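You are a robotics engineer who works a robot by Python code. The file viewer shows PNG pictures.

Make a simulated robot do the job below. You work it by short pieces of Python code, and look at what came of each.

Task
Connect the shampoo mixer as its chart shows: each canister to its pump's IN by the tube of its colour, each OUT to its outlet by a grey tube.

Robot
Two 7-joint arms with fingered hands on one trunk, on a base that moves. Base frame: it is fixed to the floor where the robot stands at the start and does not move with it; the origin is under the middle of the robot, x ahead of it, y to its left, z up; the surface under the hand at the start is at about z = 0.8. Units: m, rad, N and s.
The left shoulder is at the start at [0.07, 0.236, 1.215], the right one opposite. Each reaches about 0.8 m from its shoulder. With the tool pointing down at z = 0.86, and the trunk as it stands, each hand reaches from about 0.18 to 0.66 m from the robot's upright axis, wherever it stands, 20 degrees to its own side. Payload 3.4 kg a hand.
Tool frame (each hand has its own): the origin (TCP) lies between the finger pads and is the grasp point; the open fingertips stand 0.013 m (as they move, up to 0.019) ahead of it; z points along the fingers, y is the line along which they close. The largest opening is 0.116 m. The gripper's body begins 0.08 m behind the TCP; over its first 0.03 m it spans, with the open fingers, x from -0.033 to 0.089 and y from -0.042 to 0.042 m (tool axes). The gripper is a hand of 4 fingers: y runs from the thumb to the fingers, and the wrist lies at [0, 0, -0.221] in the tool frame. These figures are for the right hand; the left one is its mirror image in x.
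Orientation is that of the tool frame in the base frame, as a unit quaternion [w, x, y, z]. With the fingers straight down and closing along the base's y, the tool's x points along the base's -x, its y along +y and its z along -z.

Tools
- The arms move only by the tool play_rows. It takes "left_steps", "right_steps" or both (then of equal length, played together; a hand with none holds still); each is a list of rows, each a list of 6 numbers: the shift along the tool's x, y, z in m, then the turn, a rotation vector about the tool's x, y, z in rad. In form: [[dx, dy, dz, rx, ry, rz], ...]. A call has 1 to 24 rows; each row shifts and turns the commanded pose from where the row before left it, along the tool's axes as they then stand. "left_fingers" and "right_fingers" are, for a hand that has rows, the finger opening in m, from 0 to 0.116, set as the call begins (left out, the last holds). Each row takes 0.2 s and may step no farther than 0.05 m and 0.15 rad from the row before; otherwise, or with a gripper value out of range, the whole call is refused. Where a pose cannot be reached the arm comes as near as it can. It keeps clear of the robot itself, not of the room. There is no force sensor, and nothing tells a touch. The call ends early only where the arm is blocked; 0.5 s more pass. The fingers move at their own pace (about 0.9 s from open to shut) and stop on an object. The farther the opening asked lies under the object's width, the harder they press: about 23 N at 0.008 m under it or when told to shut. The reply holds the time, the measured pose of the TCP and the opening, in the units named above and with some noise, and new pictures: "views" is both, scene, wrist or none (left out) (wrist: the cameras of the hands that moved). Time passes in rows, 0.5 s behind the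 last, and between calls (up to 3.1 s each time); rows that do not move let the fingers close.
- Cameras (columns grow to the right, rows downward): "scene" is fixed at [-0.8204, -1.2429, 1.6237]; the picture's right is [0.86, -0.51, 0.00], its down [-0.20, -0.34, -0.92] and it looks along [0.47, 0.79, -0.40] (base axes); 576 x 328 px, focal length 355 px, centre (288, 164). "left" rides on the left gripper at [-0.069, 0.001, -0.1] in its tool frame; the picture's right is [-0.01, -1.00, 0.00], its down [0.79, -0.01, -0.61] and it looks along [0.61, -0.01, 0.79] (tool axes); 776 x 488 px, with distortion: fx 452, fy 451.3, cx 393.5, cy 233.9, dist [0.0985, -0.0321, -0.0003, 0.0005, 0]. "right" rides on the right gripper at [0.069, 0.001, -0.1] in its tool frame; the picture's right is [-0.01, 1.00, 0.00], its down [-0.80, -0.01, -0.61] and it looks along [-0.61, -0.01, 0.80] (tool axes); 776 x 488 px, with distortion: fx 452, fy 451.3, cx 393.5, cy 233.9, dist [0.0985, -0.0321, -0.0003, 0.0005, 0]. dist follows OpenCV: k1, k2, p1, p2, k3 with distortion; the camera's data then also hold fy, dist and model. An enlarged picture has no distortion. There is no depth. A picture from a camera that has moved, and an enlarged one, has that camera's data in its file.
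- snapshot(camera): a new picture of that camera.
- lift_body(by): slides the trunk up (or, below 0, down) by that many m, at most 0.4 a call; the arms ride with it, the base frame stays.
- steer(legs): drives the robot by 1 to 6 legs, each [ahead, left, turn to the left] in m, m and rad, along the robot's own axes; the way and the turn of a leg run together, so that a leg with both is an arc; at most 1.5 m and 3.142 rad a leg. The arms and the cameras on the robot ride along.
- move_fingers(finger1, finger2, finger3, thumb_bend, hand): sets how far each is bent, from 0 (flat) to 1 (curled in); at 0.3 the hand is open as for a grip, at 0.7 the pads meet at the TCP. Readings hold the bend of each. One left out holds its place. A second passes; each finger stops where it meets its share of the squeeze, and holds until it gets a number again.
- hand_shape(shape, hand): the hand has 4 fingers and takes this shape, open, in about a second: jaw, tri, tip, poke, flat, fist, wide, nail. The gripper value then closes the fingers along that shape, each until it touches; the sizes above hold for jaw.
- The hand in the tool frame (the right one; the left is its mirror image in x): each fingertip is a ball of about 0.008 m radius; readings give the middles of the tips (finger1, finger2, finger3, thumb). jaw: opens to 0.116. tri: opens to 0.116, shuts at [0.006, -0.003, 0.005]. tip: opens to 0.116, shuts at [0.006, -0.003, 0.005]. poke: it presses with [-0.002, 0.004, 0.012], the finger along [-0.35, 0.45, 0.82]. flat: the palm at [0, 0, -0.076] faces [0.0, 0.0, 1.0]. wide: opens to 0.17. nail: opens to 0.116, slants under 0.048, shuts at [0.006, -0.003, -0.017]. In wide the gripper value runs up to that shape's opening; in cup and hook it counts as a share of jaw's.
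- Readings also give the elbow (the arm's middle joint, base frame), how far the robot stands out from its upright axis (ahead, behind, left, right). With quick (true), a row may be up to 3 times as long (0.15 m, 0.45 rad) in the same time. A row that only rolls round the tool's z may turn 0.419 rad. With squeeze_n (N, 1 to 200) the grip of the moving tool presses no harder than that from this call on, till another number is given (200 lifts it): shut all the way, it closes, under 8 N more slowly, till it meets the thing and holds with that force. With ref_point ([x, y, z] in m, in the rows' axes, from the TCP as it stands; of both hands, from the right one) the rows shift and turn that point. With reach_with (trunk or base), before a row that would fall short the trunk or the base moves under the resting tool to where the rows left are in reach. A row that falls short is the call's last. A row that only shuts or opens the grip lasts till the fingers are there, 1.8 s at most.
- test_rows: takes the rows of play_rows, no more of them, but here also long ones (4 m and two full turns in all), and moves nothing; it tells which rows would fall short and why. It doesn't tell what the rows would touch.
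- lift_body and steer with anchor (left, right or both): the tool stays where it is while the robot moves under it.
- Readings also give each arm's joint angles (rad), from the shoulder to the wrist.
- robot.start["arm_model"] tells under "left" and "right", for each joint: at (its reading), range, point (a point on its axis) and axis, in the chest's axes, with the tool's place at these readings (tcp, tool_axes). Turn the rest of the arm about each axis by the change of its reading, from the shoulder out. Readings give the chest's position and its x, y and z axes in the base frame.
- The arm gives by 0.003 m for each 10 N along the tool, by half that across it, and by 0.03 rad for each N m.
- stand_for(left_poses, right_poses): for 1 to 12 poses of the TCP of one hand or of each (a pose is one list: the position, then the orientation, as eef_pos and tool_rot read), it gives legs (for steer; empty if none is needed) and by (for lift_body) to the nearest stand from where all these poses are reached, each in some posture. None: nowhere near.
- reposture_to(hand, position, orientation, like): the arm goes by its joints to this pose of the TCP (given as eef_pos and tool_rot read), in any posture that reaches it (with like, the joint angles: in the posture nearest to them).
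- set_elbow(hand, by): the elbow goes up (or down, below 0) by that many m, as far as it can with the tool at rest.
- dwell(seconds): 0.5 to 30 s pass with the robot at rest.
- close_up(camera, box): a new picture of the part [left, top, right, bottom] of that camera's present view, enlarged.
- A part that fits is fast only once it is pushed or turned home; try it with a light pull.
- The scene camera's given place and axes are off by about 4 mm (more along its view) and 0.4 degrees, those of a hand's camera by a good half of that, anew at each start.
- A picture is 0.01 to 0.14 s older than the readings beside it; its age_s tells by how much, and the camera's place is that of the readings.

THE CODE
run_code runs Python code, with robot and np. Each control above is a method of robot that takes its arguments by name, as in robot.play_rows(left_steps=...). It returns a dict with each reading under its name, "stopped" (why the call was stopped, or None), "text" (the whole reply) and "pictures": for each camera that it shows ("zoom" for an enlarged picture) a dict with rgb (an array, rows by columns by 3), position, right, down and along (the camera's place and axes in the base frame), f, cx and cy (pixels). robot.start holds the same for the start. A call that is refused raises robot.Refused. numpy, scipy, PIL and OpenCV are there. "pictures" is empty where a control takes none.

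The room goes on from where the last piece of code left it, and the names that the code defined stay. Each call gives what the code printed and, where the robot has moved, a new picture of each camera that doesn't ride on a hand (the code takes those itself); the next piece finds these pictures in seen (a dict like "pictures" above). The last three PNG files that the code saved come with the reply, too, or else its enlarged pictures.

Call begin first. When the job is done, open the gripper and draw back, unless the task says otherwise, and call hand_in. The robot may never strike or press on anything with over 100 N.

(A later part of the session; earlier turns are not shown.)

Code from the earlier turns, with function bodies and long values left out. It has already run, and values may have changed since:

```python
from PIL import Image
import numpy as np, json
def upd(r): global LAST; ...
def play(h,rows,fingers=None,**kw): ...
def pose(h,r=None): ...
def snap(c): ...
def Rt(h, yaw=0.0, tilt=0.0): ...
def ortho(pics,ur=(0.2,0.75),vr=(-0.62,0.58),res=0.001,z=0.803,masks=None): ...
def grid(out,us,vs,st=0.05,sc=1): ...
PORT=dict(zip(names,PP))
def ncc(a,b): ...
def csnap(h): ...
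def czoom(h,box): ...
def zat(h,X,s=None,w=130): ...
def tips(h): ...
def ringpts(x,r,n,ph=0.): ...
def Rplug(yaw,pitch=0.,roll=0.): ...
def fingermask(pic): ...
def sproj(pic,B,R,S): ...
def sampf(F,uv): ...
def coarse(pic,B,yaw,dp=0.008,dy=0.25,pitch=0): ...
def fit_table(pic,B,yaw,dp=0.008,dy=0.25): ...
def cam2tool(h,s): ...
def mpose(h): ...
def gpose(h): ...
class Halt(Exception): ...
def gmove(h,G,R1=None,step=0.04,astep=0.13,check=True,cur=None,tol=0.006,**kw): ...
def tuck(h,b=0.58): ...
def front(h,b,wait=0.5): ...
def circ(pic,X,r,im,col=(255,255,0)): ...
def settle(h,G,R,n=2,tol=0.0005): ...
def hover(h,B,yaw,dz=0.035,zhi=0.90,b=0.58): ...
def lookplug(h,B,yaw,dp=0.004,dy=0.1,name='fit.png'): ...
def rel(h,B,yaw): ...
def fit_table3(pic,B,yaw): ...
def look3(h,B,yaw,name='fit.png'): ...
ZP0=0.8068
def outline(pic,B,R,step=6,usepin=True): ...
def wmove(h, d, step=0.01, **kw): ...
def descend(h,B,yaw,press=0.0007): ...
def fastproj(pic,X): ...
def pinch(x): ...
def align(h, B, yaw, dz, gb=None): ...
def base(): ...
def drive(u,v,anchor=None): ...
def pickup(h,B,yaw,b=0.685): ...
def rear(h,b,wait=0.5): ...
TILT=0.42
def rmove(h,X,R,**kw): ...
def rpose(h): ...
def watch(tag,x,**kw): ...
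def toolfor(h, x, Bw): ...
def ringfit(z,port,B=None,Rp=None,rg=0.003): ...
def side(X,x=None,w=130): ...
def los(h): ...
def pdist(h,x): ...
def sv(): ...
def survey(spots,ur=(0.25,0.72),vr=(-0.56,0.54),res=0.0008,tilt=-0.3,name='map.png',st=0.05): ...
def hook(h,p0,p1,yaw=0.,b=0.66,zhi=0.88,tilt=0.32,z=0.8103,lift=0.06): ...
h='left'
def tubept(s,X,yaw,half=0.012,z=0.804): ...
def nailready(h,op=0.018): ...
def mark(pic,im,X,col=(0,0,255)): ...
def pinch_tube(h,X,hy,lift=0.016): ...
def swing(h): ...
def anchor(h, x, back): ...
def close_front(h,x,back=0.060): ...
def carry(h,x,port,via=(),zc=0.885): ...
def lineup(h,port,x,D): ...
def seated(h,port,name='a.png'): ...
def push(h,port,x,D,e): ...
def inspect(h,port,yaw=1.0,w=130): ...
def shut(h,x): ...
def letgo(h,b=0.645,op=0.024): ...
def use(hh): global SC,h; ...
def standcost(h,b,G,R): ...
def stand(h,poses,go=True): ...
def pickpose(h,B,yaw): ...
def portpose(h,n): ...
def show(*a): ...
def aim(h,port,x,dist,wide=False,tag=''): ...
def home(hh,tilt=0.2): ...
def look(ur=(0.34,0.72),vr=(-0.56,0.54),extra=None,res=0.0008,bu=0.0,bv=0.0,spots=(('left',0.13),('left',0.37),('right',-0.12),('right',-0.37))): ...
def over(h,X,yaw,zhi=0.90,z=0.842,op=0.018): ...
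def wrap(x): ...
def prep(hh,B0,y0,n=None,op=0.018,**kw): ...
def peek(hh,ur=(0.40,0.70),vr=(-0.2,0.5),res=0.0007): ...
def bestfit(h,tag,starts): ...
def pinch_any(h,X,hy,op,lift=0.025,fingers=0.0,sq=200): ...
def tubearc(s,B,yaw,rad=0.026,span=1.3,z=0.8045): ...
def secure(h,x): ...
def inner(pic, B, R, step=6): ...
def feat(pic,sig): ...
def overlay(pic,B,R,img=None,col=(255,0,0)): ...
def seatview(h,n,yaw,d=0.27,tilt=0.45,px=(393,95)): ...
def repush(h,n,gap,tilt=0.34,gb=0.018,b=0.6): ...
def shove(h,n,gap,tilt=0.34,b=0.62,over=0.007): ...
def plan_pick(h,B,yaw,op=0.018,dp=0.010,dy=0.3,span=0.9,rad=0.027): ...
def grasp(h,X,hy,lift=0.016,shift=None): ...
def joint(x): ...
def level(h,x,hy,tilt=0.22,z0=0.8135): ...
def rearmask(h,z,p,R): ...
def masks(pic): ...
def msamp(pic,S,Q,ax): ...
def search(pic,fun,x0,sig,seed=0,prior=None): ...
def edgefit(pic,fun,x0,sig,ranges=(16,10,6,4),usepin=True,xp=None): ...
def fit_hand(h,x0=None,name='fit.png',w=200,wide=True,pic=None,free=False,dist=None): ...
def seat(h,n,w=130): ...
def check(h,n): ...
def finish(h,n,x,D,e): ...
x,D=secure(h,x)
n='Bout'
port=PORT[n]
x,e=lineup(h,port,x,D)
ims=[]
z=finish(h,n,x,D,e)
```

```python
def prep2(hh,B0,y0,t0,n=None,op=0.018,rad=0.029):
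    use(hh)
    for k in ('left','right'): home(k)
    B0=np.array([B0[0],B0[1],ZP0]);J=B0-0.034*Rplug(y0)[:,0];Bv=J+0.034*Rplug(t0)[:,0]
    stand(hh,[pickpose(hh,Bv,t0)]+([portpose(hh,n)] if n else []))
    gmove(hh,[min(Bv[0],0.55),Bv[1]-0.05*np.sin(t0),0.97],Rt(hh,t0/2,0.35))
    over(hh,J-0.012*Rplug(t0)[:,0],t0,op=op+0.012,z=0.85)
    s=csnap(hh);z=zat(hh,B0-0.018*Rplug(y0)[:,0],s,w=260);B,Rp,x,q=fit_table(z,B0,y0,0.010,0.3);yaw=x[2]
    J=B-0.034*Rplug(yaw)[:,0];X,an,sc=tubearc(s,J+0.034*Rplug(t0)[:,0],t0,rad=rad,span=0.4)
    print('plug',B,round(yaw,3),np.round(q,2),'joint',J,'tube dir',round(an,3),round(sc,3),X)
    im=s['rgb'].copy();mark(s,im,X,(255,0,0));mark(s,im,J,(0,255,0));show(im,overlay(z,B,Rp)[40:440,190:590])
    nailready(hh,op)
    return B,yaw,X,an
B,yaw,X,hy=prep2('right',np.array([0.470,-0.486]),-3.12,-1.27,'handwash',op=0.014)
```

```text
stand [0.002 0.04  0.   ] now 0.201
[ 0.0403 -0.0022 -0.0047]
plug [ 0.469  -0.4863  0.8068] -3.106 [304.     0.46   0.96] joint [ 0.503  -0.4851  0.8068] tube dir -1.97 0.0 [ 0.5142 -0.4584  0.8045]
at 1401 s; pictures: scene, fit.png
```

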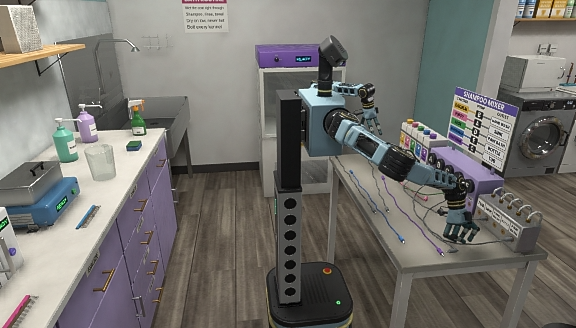

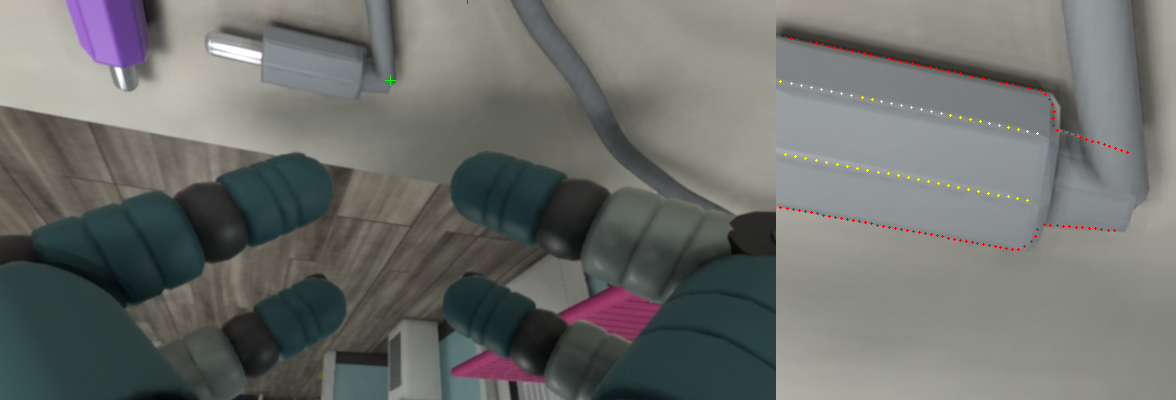

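```python
t0=-1.27;J=B-0.034*Rplug(yaw)[:,0]
rmove(h,np.r_[(J-0.04*Rplug(t0)[:,0])[:2],0.845],Rt(h,t0,TILT));upd(robot.dwell(seconds=0.5))
s=csnap(h);X,an,sc=tubearc(s,J+0.034*Rplug(t0)[:,0],t0,rad=0.029,span=0.4);print(X,an,sc)
im=s['rgb'].copy();mark(s,im,X,(255,0,0));mark(s,im,J,(0,255,0));show(im);hy=an
```

```text
[ 0.4914 -0.4585  0.8045] -1.1619999999999993 0.08530473512635971
at 1402 s; pictures: scene, fit.png
```

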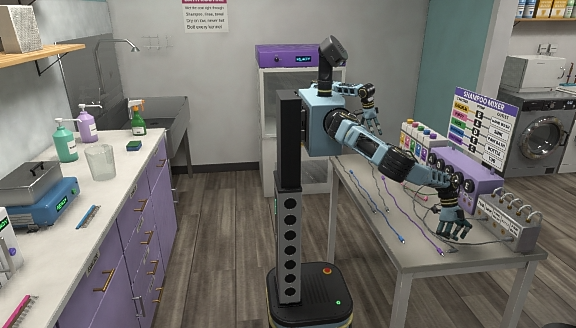

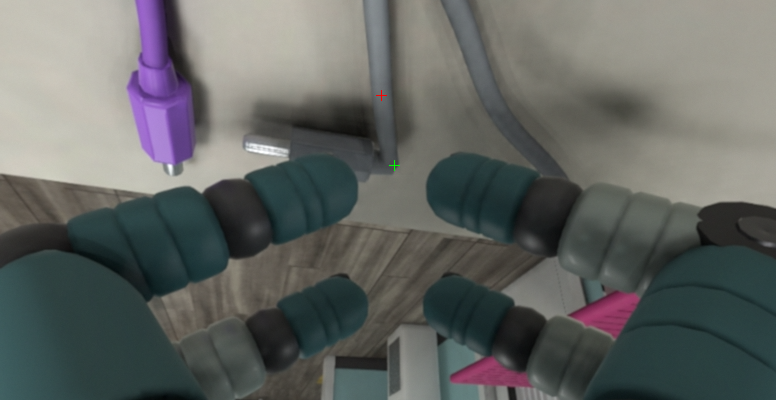

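```python
pinch_tube(h,X,hy,0.016)
a=snap(h)['rgb']
wmove(h,[0,0,0.04],0.01);upd(robot.dwell(seconds=0.5))
show(a,snap(h)['rgb'])
```

```text
down [-0.3 -2.4  4.9] [ 0.0147 -0.0182 -0.0147 -0.0172]
rear gap 15.2 front gap 10.8 [ 0.4913 -0.4606  0.8226]
at 1410 s; pictures: scene, fit.png
```

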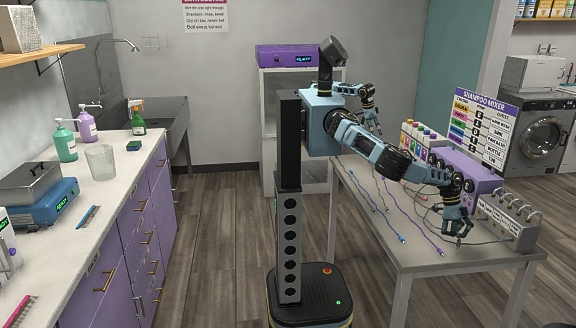

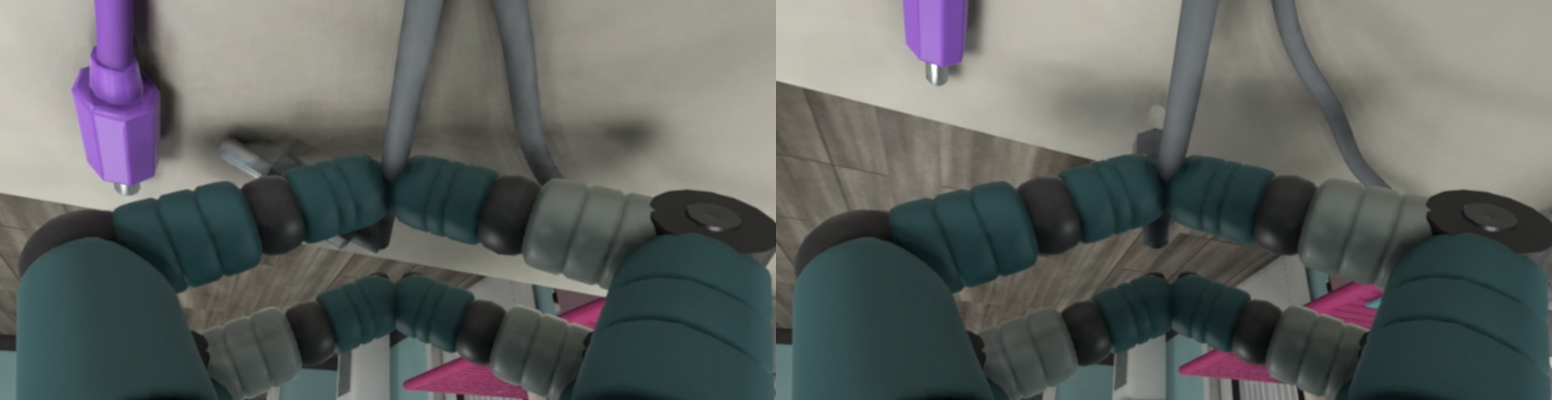

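```python
def laydown(h,Xe,hy,L=0.07,zhi=0.868):
    a=Rplug(hy)[:,0];R=Rt(h,hy,TILT);Xe=np.array([Xe[0],Xe[1],0.])
    rmove(h,Xe+L*a+[0,0,zhi],R,step=0.02,astep=0.1);rmove(h,Xe+L*a+[0,0,0.854],R,step=0.01);upd(robot.dwell(seconds=0.5))
    R=pose(h)[1];ss=np.linspace(0,1,11);pts=np.array([-L*s*a+[0,0,-0.0312*s**1.5] for s in ss])
    play(h,[[float(t) for t in R.T@d]+[0,0,0] for d in np.diff(pts,axis=0)])
    print(rpose(h)[0],'rear gap',round((tips(h)[0,1]-tips(h)[3,1])*1000,1))
hy=-0.95
laydown(h,[0.532,-0.335],hy)
a=snap(h)['rgb'];swing(h)
ims=[];x=bestfit(h,'hang',[[0.016,0,-0.002,0,-0.1,0],[0.013,0,-0.011,0,-0.42,0],[0.014,-0.009,-0.007,-0.2,-0.25,0],[0.014,0.009,-0.007,0.2,-0.25,0]])
show(a,snap(h)['rgb'],ims[-1])
```

```text
[ 0.5318 -0.3345  0.8217] rear gap 15.2
front [-0.0198  0.0434  0.0044 -0.0193 -0.0434  0.0055]
hang [11.3 -4.2 -9.8] [-0.    -0.441 -0.225] axis at pinch [-4.2 -4.4] [85.    0.02  1.  ] Gz 0.8169
at 1419 s; pictures: scene, fit.png
```

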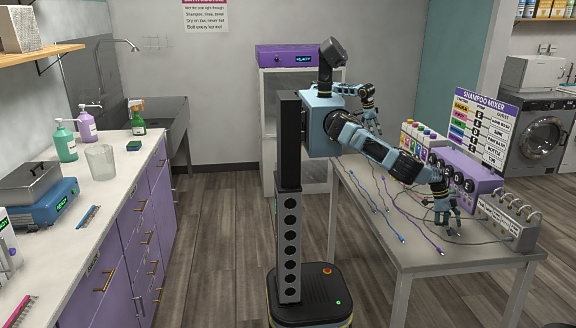

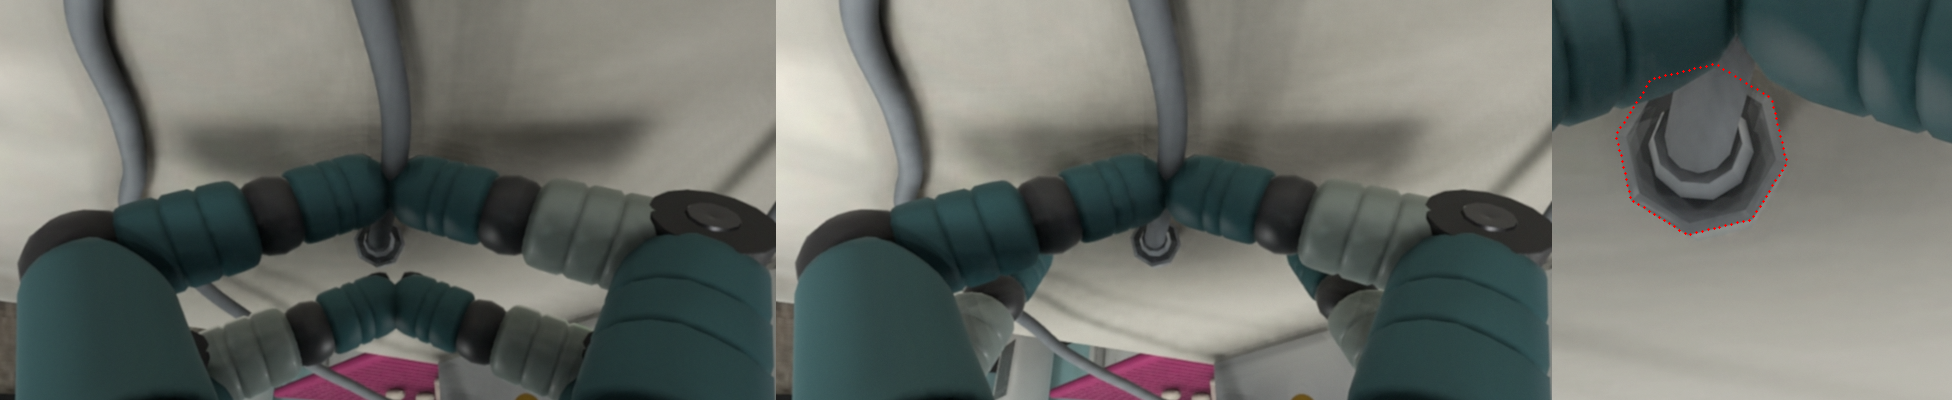

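```python
x=level(h,x,hy)
print(pinch(x))
if abs(pinch(x)[2])<0.0017 and x[4]>-0.2 and abs(x[3])<0.25:
    x,D=secure(h,x);print(x,D)
show(snap(h)['rgb'],ims[-2],ims[-1])
```

```text
tilted [12.8 -4.4 -2.2] [-0.015 -0.198 -0.152] axis at pinch [-4.2  0.3] [186.     0.03   0.99] Gz 0.813
low [12.7 -4.5 -0.6] [-0.017 -0.154 -0.153] axis at pinch [-4.3  1.3] [192.     0.03   0.99] Gz 0.811
joint [-20.9  -3.9   4.6]
[ 0.     -0.0043  0.0013]
shut 1426.6 B [12.4  1.5 -0.4] ypr [ 0.104 -0.145  0.011] axis at pinch [0.2 1.5] [143.     0.12   1.  ] [ 0.0133  0.0046 -0.0136  0.005 ]
rear gap 14.9
lift 1427.7 B [12.8  1.5 -0.7] ypr [ 0.104 -0.155  0.024] axis at pinch [0.2 1.4] [142.     0.09   0.97] [ 0.0133  0.0046 -0.0136  0.005 ]
[ 0.0128  0.0015 -0.0007  0.1039 -0.1549  0.0241] 0.13938126932678052
at 1428 s; pictures: scene, fit.png
```

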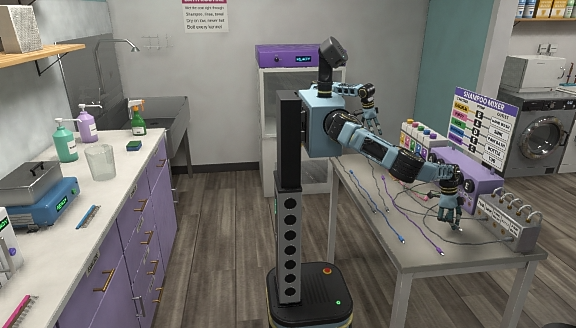

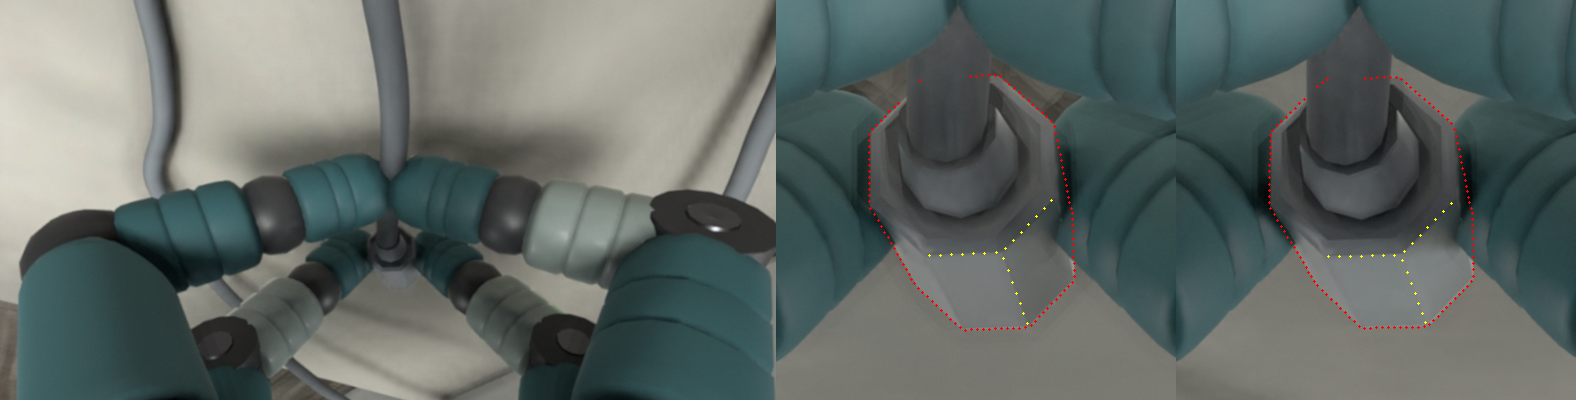

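```python
n='handwash';port=PORT[n];carry(h,x,port,[([0.585,-0.39,0.885],-0.3)],zc=0.875)
ims=[];x,e=lineup(h,port,x,D);show(snap(h)['rgb'],ims[0],ims[-1])
```

```text
far | tip -15.5 0.3 -0.0 | ring -0.6 1.1 n 65 | B 12.6 1.2 -0.4 0.09 -0.15 0.02 | fit 126 0.48 0.98
mid | tip -9.2 -0.3 0.1 | ring -1.1 0.8 n 62 | B 12.6 1.2 -0.4 0.08 -0.15 0.02 | fit 152 0.52 0.97
near | tip -3.2 -0.3 -0.1 | ring -0.7 0.3 n 60 | B 12.6 1.1 -0.4 0.08 -0.15 0.02 | fit 152 0.51 0.94
at 1437 s; pictures: scene, fit.png
```

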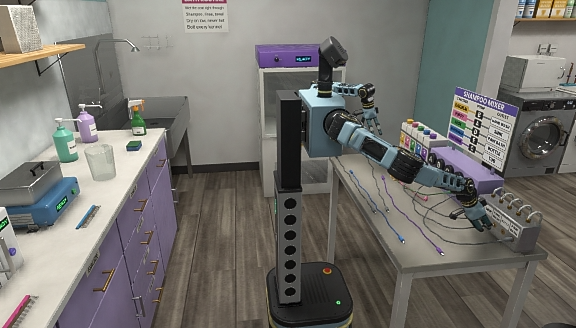

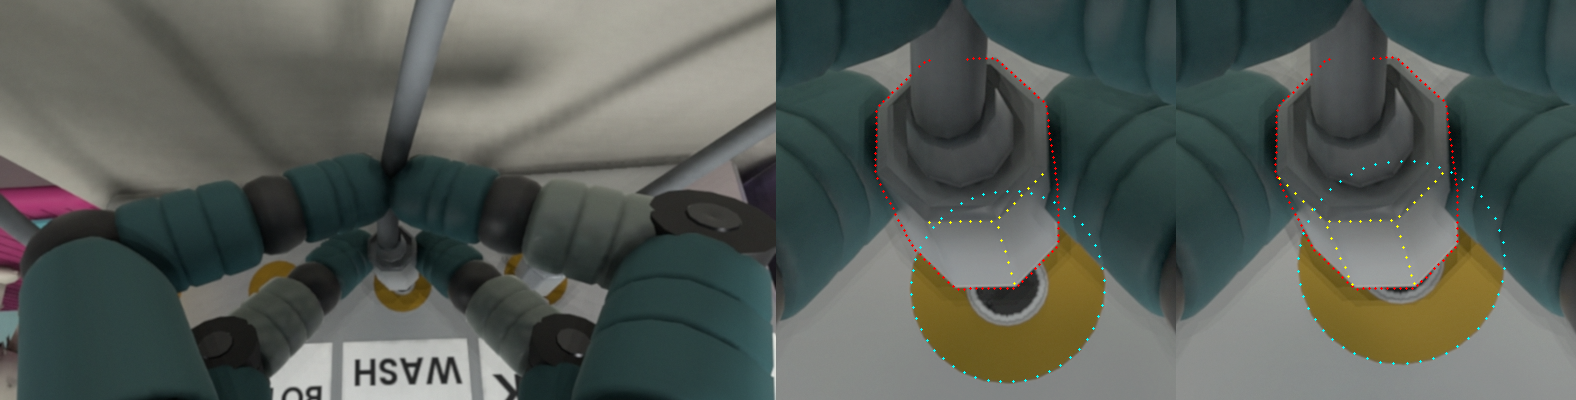

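```python
ims=[]; z=finish(h,n,x,D,e); show(ims[2],ims[4],z)
```

```text
in 4 | tip 1.9 0.3 1.1 | ring -0.7 0.7 n 60 | B 12.7 1.4 0.4 0.10 -0.09 0.01 | fit 152 0.46 0.95
in 9 | tip 5.8 0.2 0.9 | ring -0.1 -1.2 n 55 | B 12.7 1.2 0.2 0.09 -0.10 0.01 | fit 153 0.45 0.94
in 15 | tip 12.7 0.1 0.6 | ring 0.9 1.6 n 49 | B 12.7 1.1 0.2 0.10 -0.10 0.02 | fit 158 0.47 0.97
in 19 | tip 13.0 0.2 0.8 | ring -0.4 0.5 n 46 | B 12.6 1.3 -0.2 0.11 -0.12 0.02 | fit 153 0.48 0.93
in 22 | tip 14.0 0.2 0.5 | ring 0.5 0.2 n 44 | B 12.5 1.1 -0.4 0.11 -0.13 0.02 | fit 123 0.49 0.98
pull | tip 13.2 0.2 0.6 | ring 0.3 0.4 n 46 | B 12.7 0.9 -0.2 0.10 -0.14 0.02 | fit 130 0.48 0.98
home | tip 15.2 0.1 0.2 | ring 1.0 1.4 n 44 | B 12.5 0.8 -0.5 0.11 -0.13 0.03 | fit 129 0.49 0.94
open 0 [ 0.0198 -0.0163  0.0196 -0.0164 -0.0195 -0.0162 -0.0195 -0.0176]
handwash face offset mm -0.1 ring n 76 [0. 1.] [324.     0.51   0.98]
at 1453 s; pictures: scene, fit.png
```

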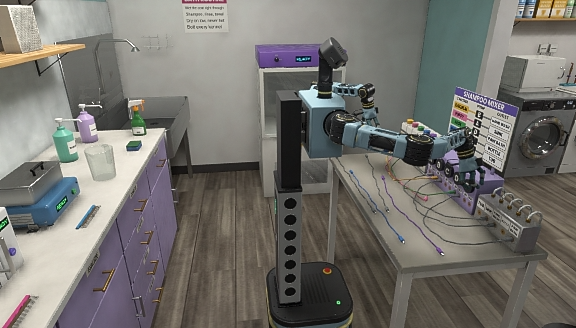

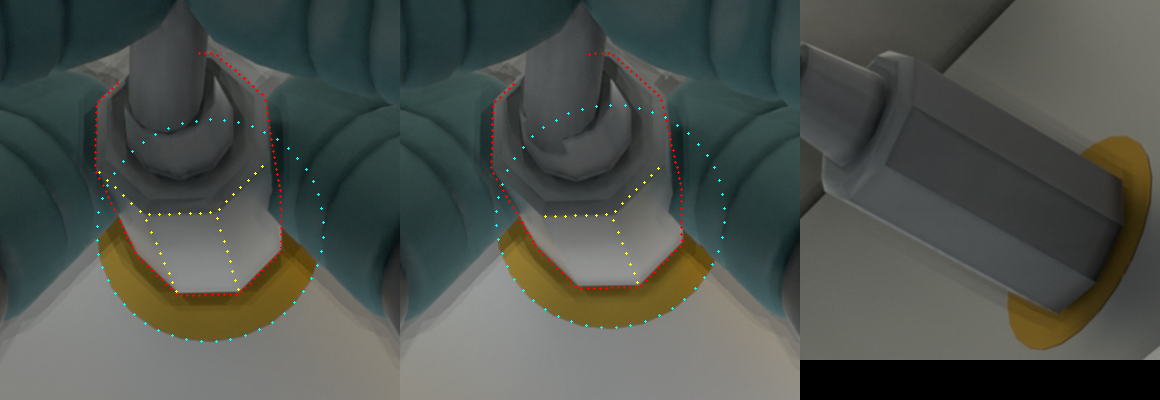

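```python
P=look()
```

```text
at 1466 s; pictures: scene, map.png
```

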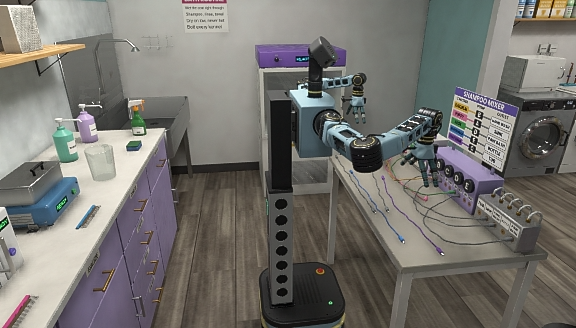

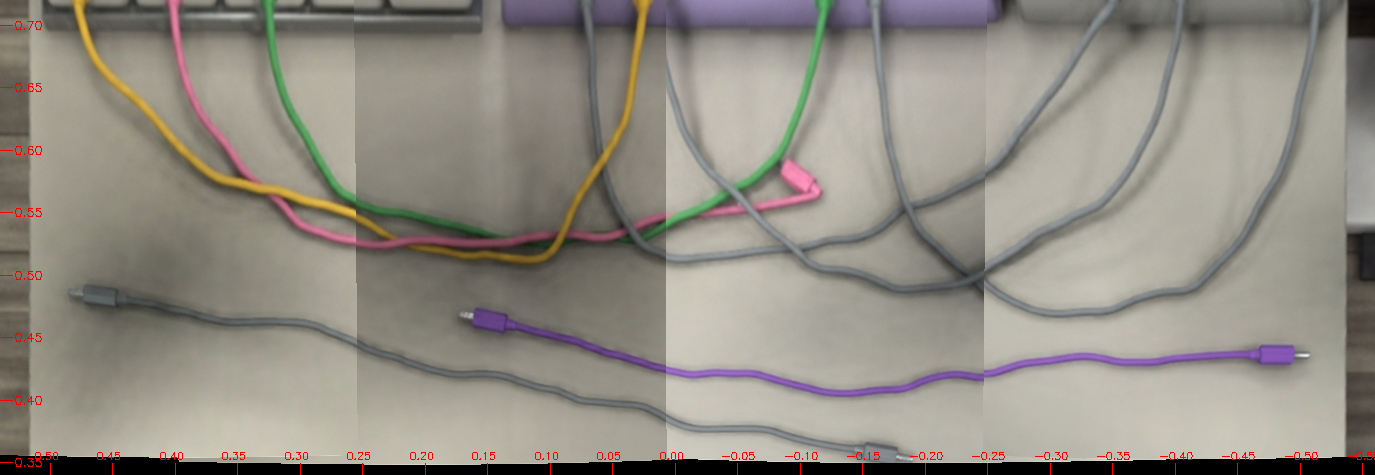

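```python
B,yaw,X,hy=prep('right',np.array([0.358,-0.177]),-1.72,'tub',op=0.018,rad=0.028)
```

```text
stand [0.005 0.04  0.1  ] now 0.312
[0.0362 0.0999 0.0033]
Traceback (most recent call last):
  File "code132", line 1, in <module>
    B,yaw,X,hy=prep('right',np.array([0.358,-0.177]),-1.72,'tub',op=0.018,rad=0.028)
               ~~~~^^^^^^^^^^^^^^^^^^^^^^^^^^^^^^^^^^^^^^^^^^^^^^^^^^^^^^^^^^^^^^^^^
  File "code83", line 6, in prep
    gmove(hh,[min(B0[0],0.55),B0[1]-0.05*np.sin(y0),0.97],Rt(hh,y0/2,0.35))
    ~~~~~^^^^^^^^^^^^^^^^^^^^^^^^^^^^^^^^^^^^^^^^^^^^^^^^^^^^^^^^^^^^^^^^^^
  File "code21", line 27, in gmove
    if not t.startswith('every row is in reach'): raise Halt(t)
                                                  ^^^^^^^^^^^^^
Halt: right hand would fall short: row 3, 4, 5, 6, 7 (row 3: joint 4 at its end (1 is at the shoulder); short by 0.013 m and 0.087 rad; the last pose is in reach with the trunk moved by 0.1 m; with reach_with the robot looks for a place from which the rows are in reach)
right fingertips at the last pose, as now bent (base frame): [[0.355, -0.189, 0.974], [0.367, -0.223, 0.987], [0.191, -0.279, 0.985], [0.176, -0.246, 0.975]]
at 1471 s; pictures: scene
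```

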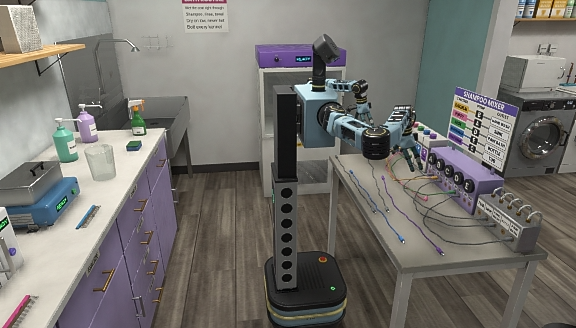

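```python
def approach(hh,B0,y0):
    b=base();last=None
    for du,zz in ((0,0.97),(0.04,0.94),(0.08,0.93),(0.12,0.92),(0.16,0.92)):
        try:
            gmove(hh,[min(B0[0]+du,0.55),B0[1]-0.05*np.sin(y0),zz],Rt(hh,y0/2,0.35));return
        except Halt as ex: last=ex
    raise last
def prep(hh,B0,y0,n=None,op=0.018,**kw):
    use(hh)
    for k in ('left','right'): home(k)
    stand(hh,[pickpose(hh,B0,y0)]+([portpose(hh,n)] if n else []))
    approach(hh,B0,y0)
    return plan_pick(hh,B0,y0,op=op,**kw)
B0=np.array([0.358,-0.177]);approach(h,B0,-1.72);print(gpose(h)[0])
B,yaw,X,hy=plan_pick(h,B0,-1.72,op=0.018,rad=0.028)
```

```text
[ 0.3984 -0.1286  0.9405]
plug [ 0.3565 -0.1794  0.8068] -1.739 [229.     1.01   0.74] tube dir -1.747 0.086 hand yaw -1.744
at 1478 s; pictures: scene, fit.png
```

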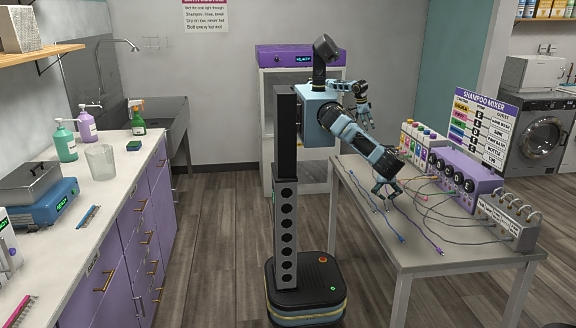

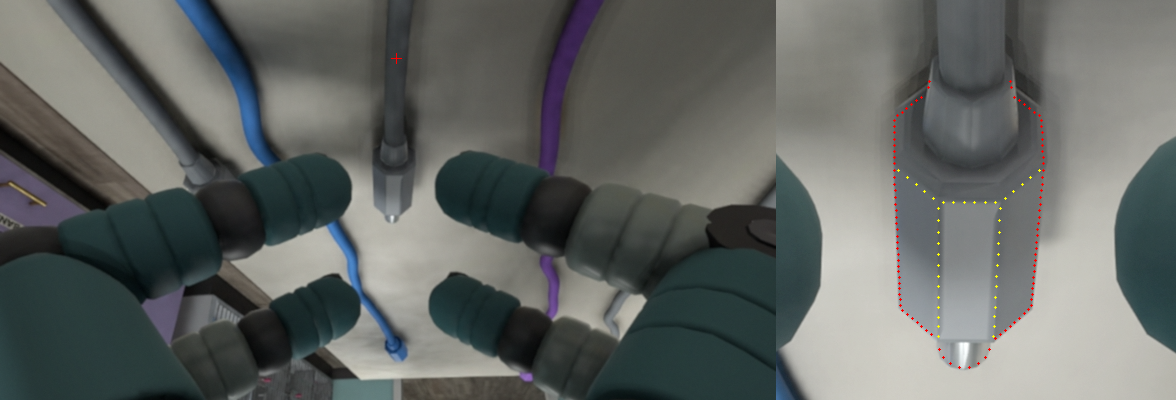

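```python
ims=[];x=grasp(h,X,hy,shift=np.array([0.006,0.015,0]))
show(snap(h)['rgb'],ims[-1])
```

```text
down [-1.3  0.5  4.9] [ 0.0168 -0.0185 -0.017  -0.0189]
rear gap 14.4 front gap 9.6 [ 0.3658 -0.1166  0.8223]
front [-0.0182  0.0437  0.0049 -0.0195 -0.044   0.005 ]
hang [16.  -9.1 -3.2] [-0.182 -0.126  0.047] axis at pinch [-6.2 -1.1] [183.     0.04   0.99] Gz 0.819
at 1489 s; pictures: scene, fit.png
```

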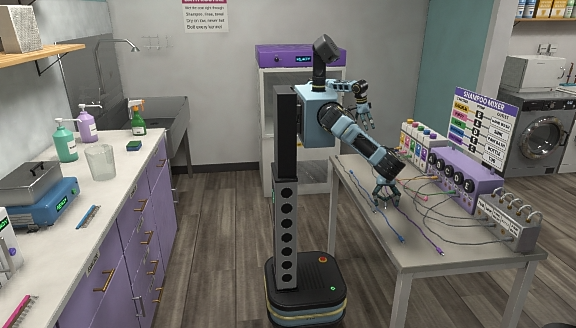

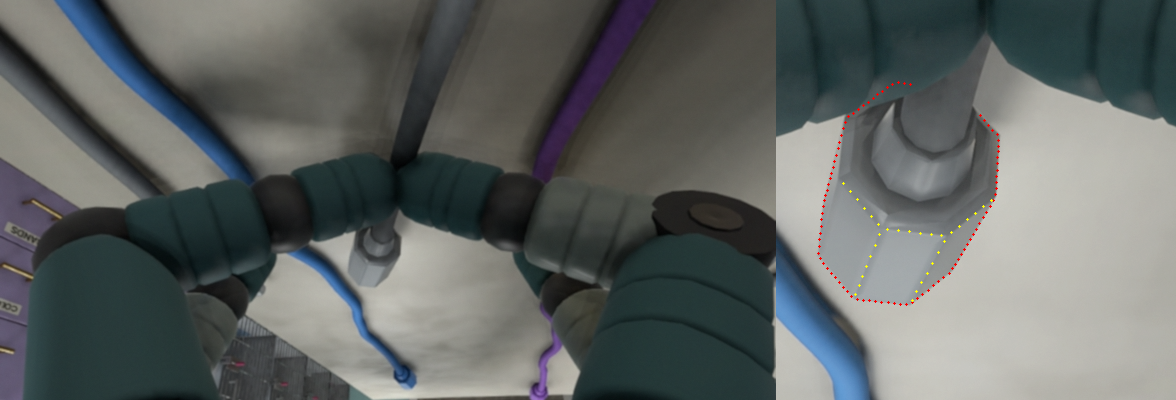

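```python
x,D=secure(h,x);print(x,D);a=ims[-1]
n='tub';port=PORT[n];carry(h,x,port,[([0.37,-0.32,0.87],-1.6),([0.38,-0.45,0.87],-1.45),([0.46,-0.42,0.89],-0.8),([0.57,-0.33,0.90],-0.2)],zc=0.86)
ims=[];x,e=lineup(h,port,x,D);show(snap(h)['rgb'],a,ims[0],ims[-1])
```

```text
shut 1492.6 B [14.5 -0.6 -2.5] ypr [ 0.011 -0.14   0.051] axis at pinch [-0.7 -0.5] [196.     0.52   0.96] [ 0.012   0.0054 -0.014   0.0058]
rear gap 14.4
lift 1493.7 B [14.2 -0.6 -2.4] ypr [ 0.011 -0.144  0.05 ] axis at pinch [-0.7 -0.4] [195.     0.52   0.96] [ 0.012   0.0054 -0.014   0.0058]
[ 0.0142 -0.0006 -0.0024  0.0107 -0.1437  0.0504] 0.14178855643361318
far | tip -17.9 0.2 -0.4 | ring -0.1 -0.8 n 83 | B 14.3 -0.6 -2.5 0.01 -0.14 0.04 | fit 164 0.55 0.98
mid | tip -8.4 -1.0 -0.4 | ring -0.1 0.8 n 67 | B 14.3 -0.6 -2.4 0.01 -0.13 0.04 | fit 170 0.54 0.95
near | tip -5.3 -0.0 -0.2 | ring -1.5 0.1 n 64 | B 14.3 -0.6 -2.4 0.01 -0.13 0.04 | fit 171 0.56 0.94
at 1510 s; pictures: scene, fit.png
```

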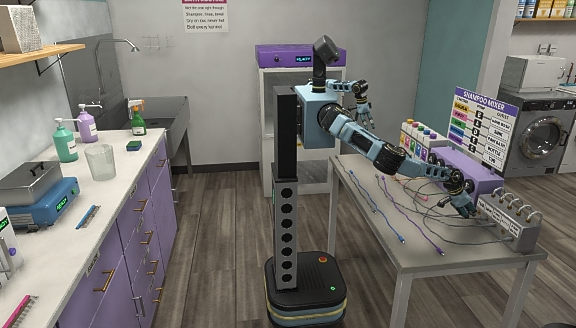

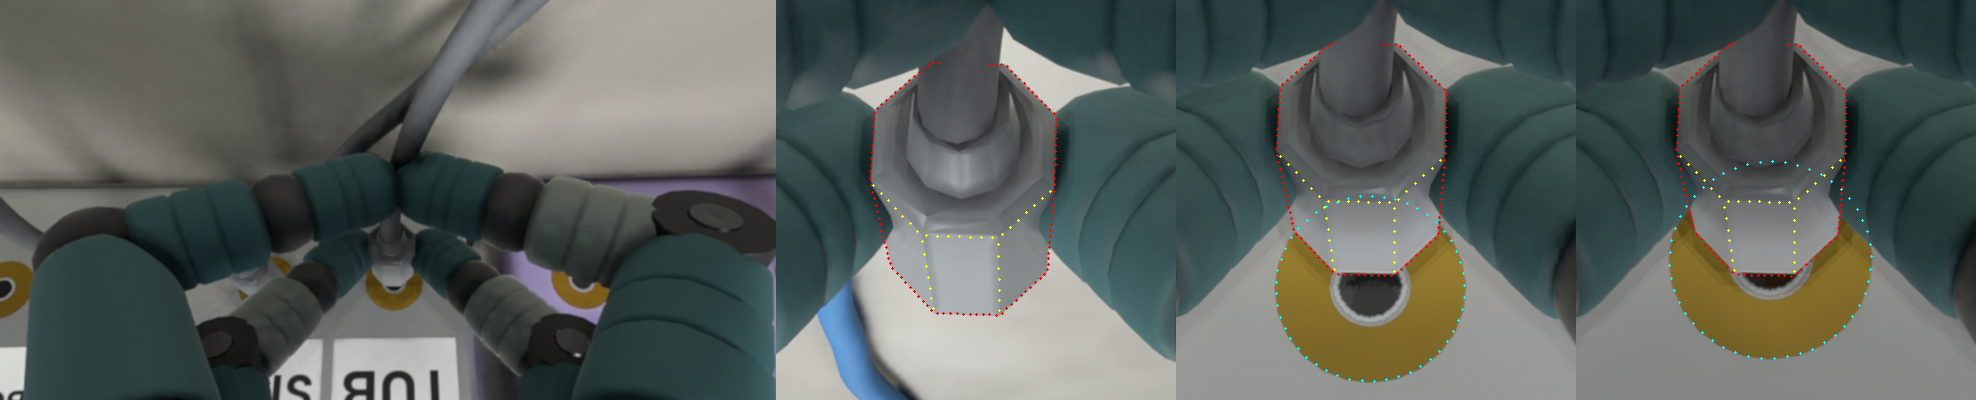

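```python
ims=[]; z=finish(h,n,x,D,e); show(ims[2],ims[4],z)
P=look(ur=(0.34,0.72))
```

```text
in 4 | tip 2.3 0.0 1.0 | ring 0.4 0.2 n 51 | B 14.3 -0.2 -2.4 0.03 -0.13 0.04 | fit 169 0.54 0.96
in 9 | tip 5.3 0.1 1.1 | ring -0.0 -0.1 n 48 | B 14.3 -0.3 -2.5 0.02 -0.13 0.04 | fit 176 0.51 0.94
in 15 | tip 12.2 0.1 0.8 | ring 1.3 1.2 n 44 | B 14.4 -0.3 -2.2 0.03 -0.12 0.04 | fit 182 0.53 0.97
in 19 | tip 13.9 0.1 0.4 | ring 0.2 0.3 n 43 | B 14.3 -0.4 -2.4 0.03 -0.13 0.03 | fit 179 0.54 0.93
in 22 | tip 15.2 0.2 -0.0 | ring -0.1 0.5 n 41 | B 14.3 -0.4 -2.5 0.03 -0.14 0.03 | fit 174 0.83 0.83
pull | tip 13.0 0.1 0.6 | ring -0.5 1.0 n 43 | B 14.3 -0.6 -2.4 0.02 -0.14 0.04 | fit 173 0.51 0.97
home | tip 14.7 0.1 0.1 | ring 0.8 0.4 n 41 | B 14.3 -0.5 -2.6 0.03 -0.14 0.03 | fit 166 0.81 0.81
open 0 [ 0.0196 -0.0184  0.0204 -0.0171 -0.0198 -0.0164 -0.0203 -0.0181]
tub face offset mm 0.0 ring n 74 [2.6 4.5] [328.     0.48   0.99]
at 1540 s; pictures: scene, fit.png, map.png
```

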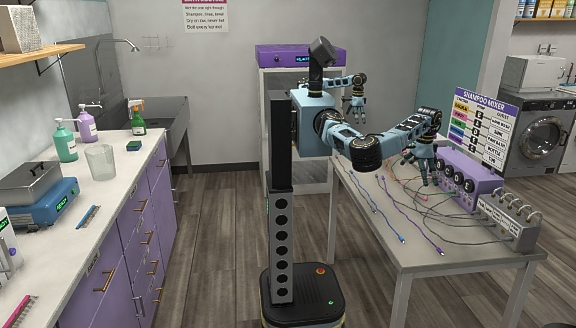

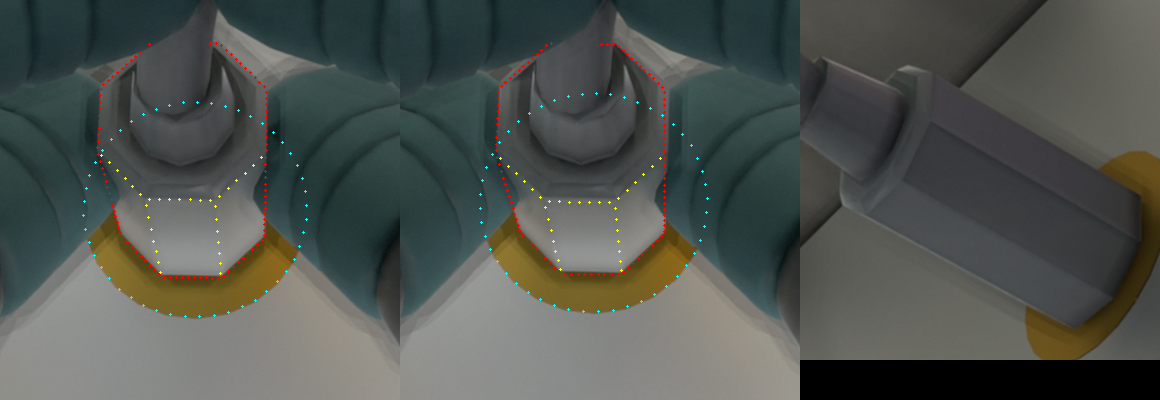

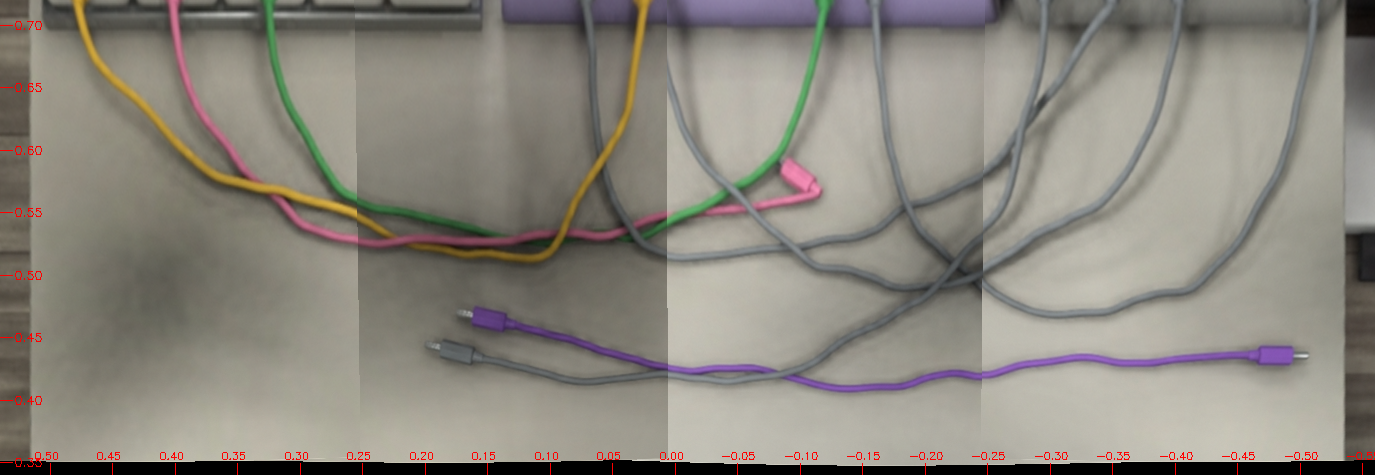

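```python
use('left');home('right')
gmove(h,[0.50,0.28,0.95],Rt(h,-0.33,0.32));tuck(h,0.5);front(h,0.685,1.0)
gmove(h,[0.545,0.275,0.875],Rt(h,-0.33,0.32));upd(robot.dwell(seconds=0.5))
print(tips(h))
s=csnap(h);o,us,vs=ortho([s],ur=(0.47,0.62),vr=(0.17,0.38),z=0.805,res=0.0003)
Image.fromarray(np.array(grid(o,us,vs))).save('b.png');show(s['rgb'])
```

```text
[[-0.0192  0.0217 -0.0177]
 [ 0.0181  0.0109  0.0053]
 [ 0.0191 -0.0109  0.0048]
 [-0.0191 -0.0232 -0.0177]]
at 1554 s; pictures: scene, b.png, fit.png
```

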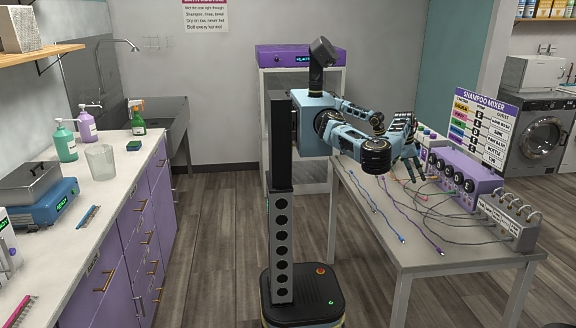

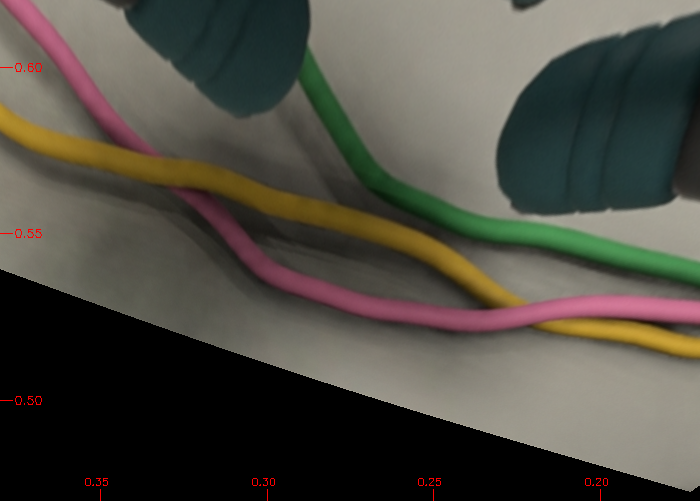

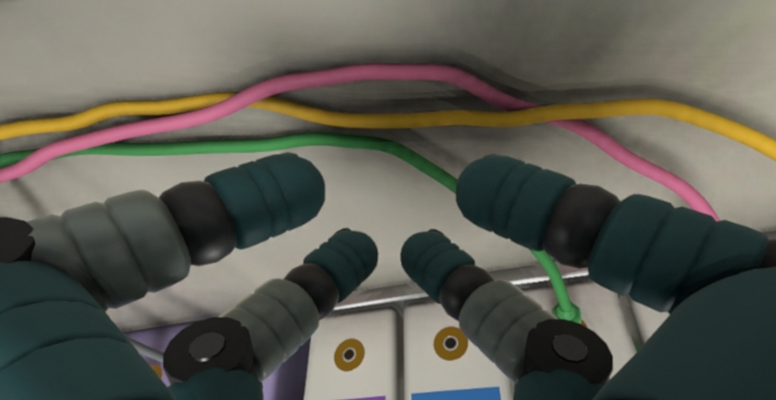

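```python
R=Rt(h,-0.29,0.30);p0=np.array([0.5425,0.277])
gmove(h,np.r_[p0,0.832],R,step=0.02);settle(h,np.r_[p0,0.824],R,n=2,tol=0.0008)
g=gpose(h)[0];wmove(h,[0,0,0.8103-g[2]],0.004);print('down',gpose(h)[0],tips(h)[1:3].ravel())
a=snap(h)['rgb']
wmove(h,[-0.05,0.03,0],0.006);print(gpose(h)[0],tips(h)[1:3].ravel())
show(a,snap(h)['rgb'])
```

```text
down [0.5405 0.2785 0.8085] [ 0.0181  0.0109  0.0053  0.0191 -0.0109  0.0048]
[0.495  0.3083 0.8124] [ 0.0181  0.0109  0.0053  0.0183 -0.0181  0.0072]
at 1560 s; pictures: scene, fit.png
```

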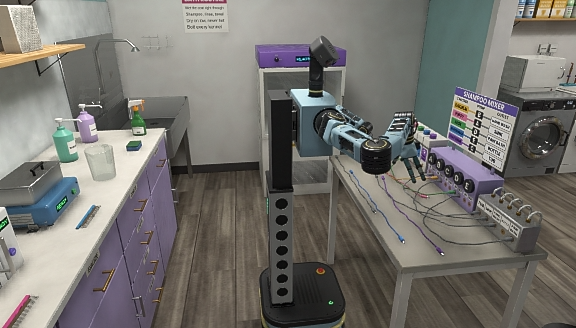

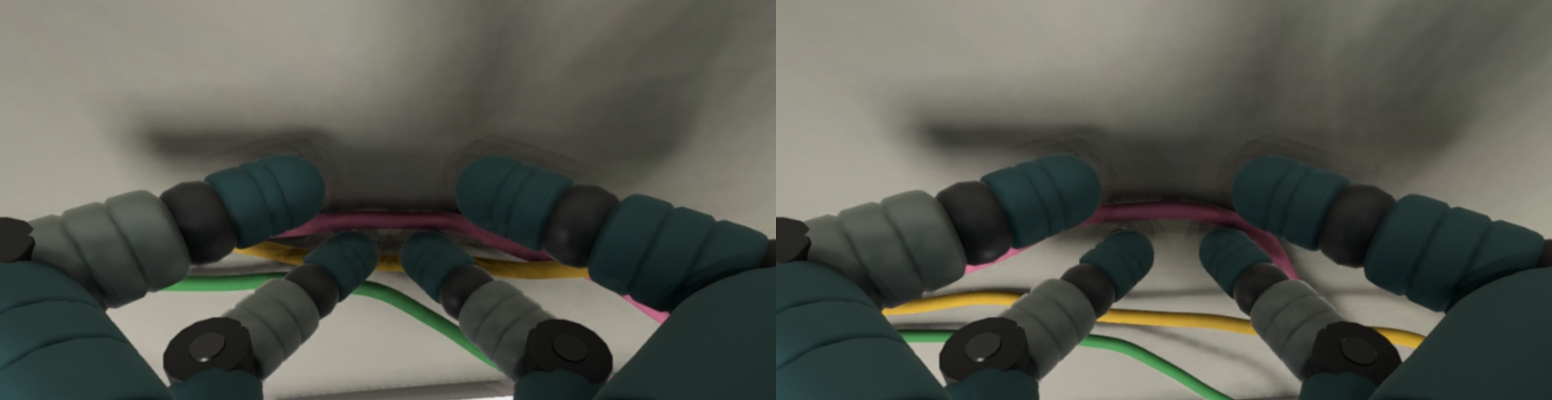

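```python
gmove('right',[0.45,-0.02,1.02],Rt('right',0.8,0.0));upd(robot.dwell(seconds=0.5))
s=csnap('right');z=zat('right',np.array([0.53,0.31,0.81]),s,w=330)
Image.fromarray(np.hstack([s['rgb'],z['rgb']])).save('fit.png');print(gpose('left')[0],tips('left'))
```

```text
Traceback (most recent call last):
  File "code139", line 3, in <module>
    Image.fromarray(np.hstack([s['rgb'],z['rgb']])).save('fit.png');print(gpose('left')[0],tips('left'))
                    ~~~~~~~~~^^^^^^^^^^^^^^^^^^^^^
ValueError: all the input array dimensions except for the concatenation axis must match exactly, but along dimension 0, the array at index 0 has size 488 and the array at index 1 has size 487
at 1563 s; pictures: scene, 3499_zoom.png
```

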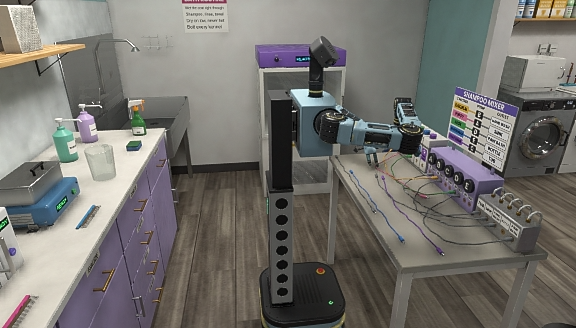

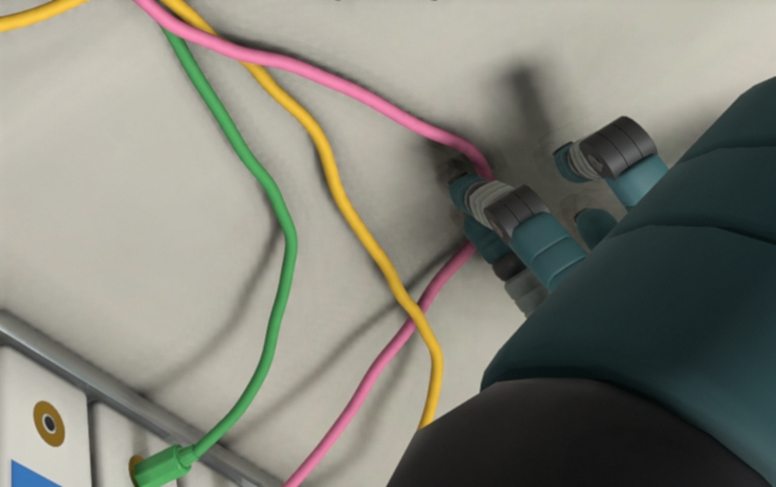

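```python
home('right')
wmove('left',[0.012,0,0.002],0.004);print(tips('left')[1:3]);wmove('left',[0.004,0,0.06],0.015)
P=look()
```

```text
[[ 0.0181  0.0109  0.0053]
 [ 0.0193 -0.0117  0.0048]]
at 1581 s; pictures: scene, map.png
```

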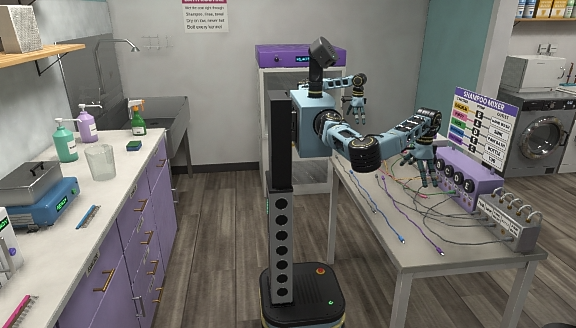

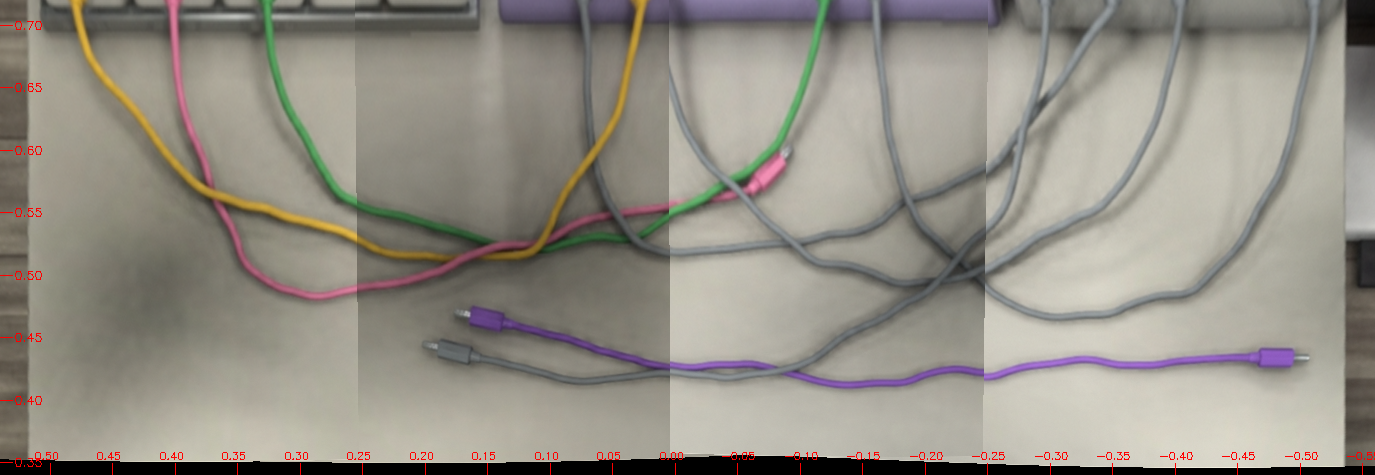

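```python
use('left');X0=np.array([0.4935,0.222,0.8045]);hy=-1.42
stand(h,[(X0+[0,-0.035,0.01],Rt(h,hy,TILT)),(np.array([0.44,0.44,0.83]),Rt(h,-1.2,TILT))])
approach(h,X0,hy)
over(h,X0,hy,op=0.014)
s=csnap(h);X,an,sc=tubearc(s,X0+(0.034+0.03)*Rplug(hy)[:,0],hy,rad=0.03,span=0.4);print(X,an,sc)
im=s['rgb'].copy();mark(s,im,X,(0,0,255));show(im)
```

```text
stand [0.003 0.    0.06 ] now 0.109
[ 0.0038  0.0613 -0.0017]
[0.4927 0.2219 0.8045] -1.3919999999999992 0.5623105412237782
at 1592 s; pictures: scene, fit.png
```

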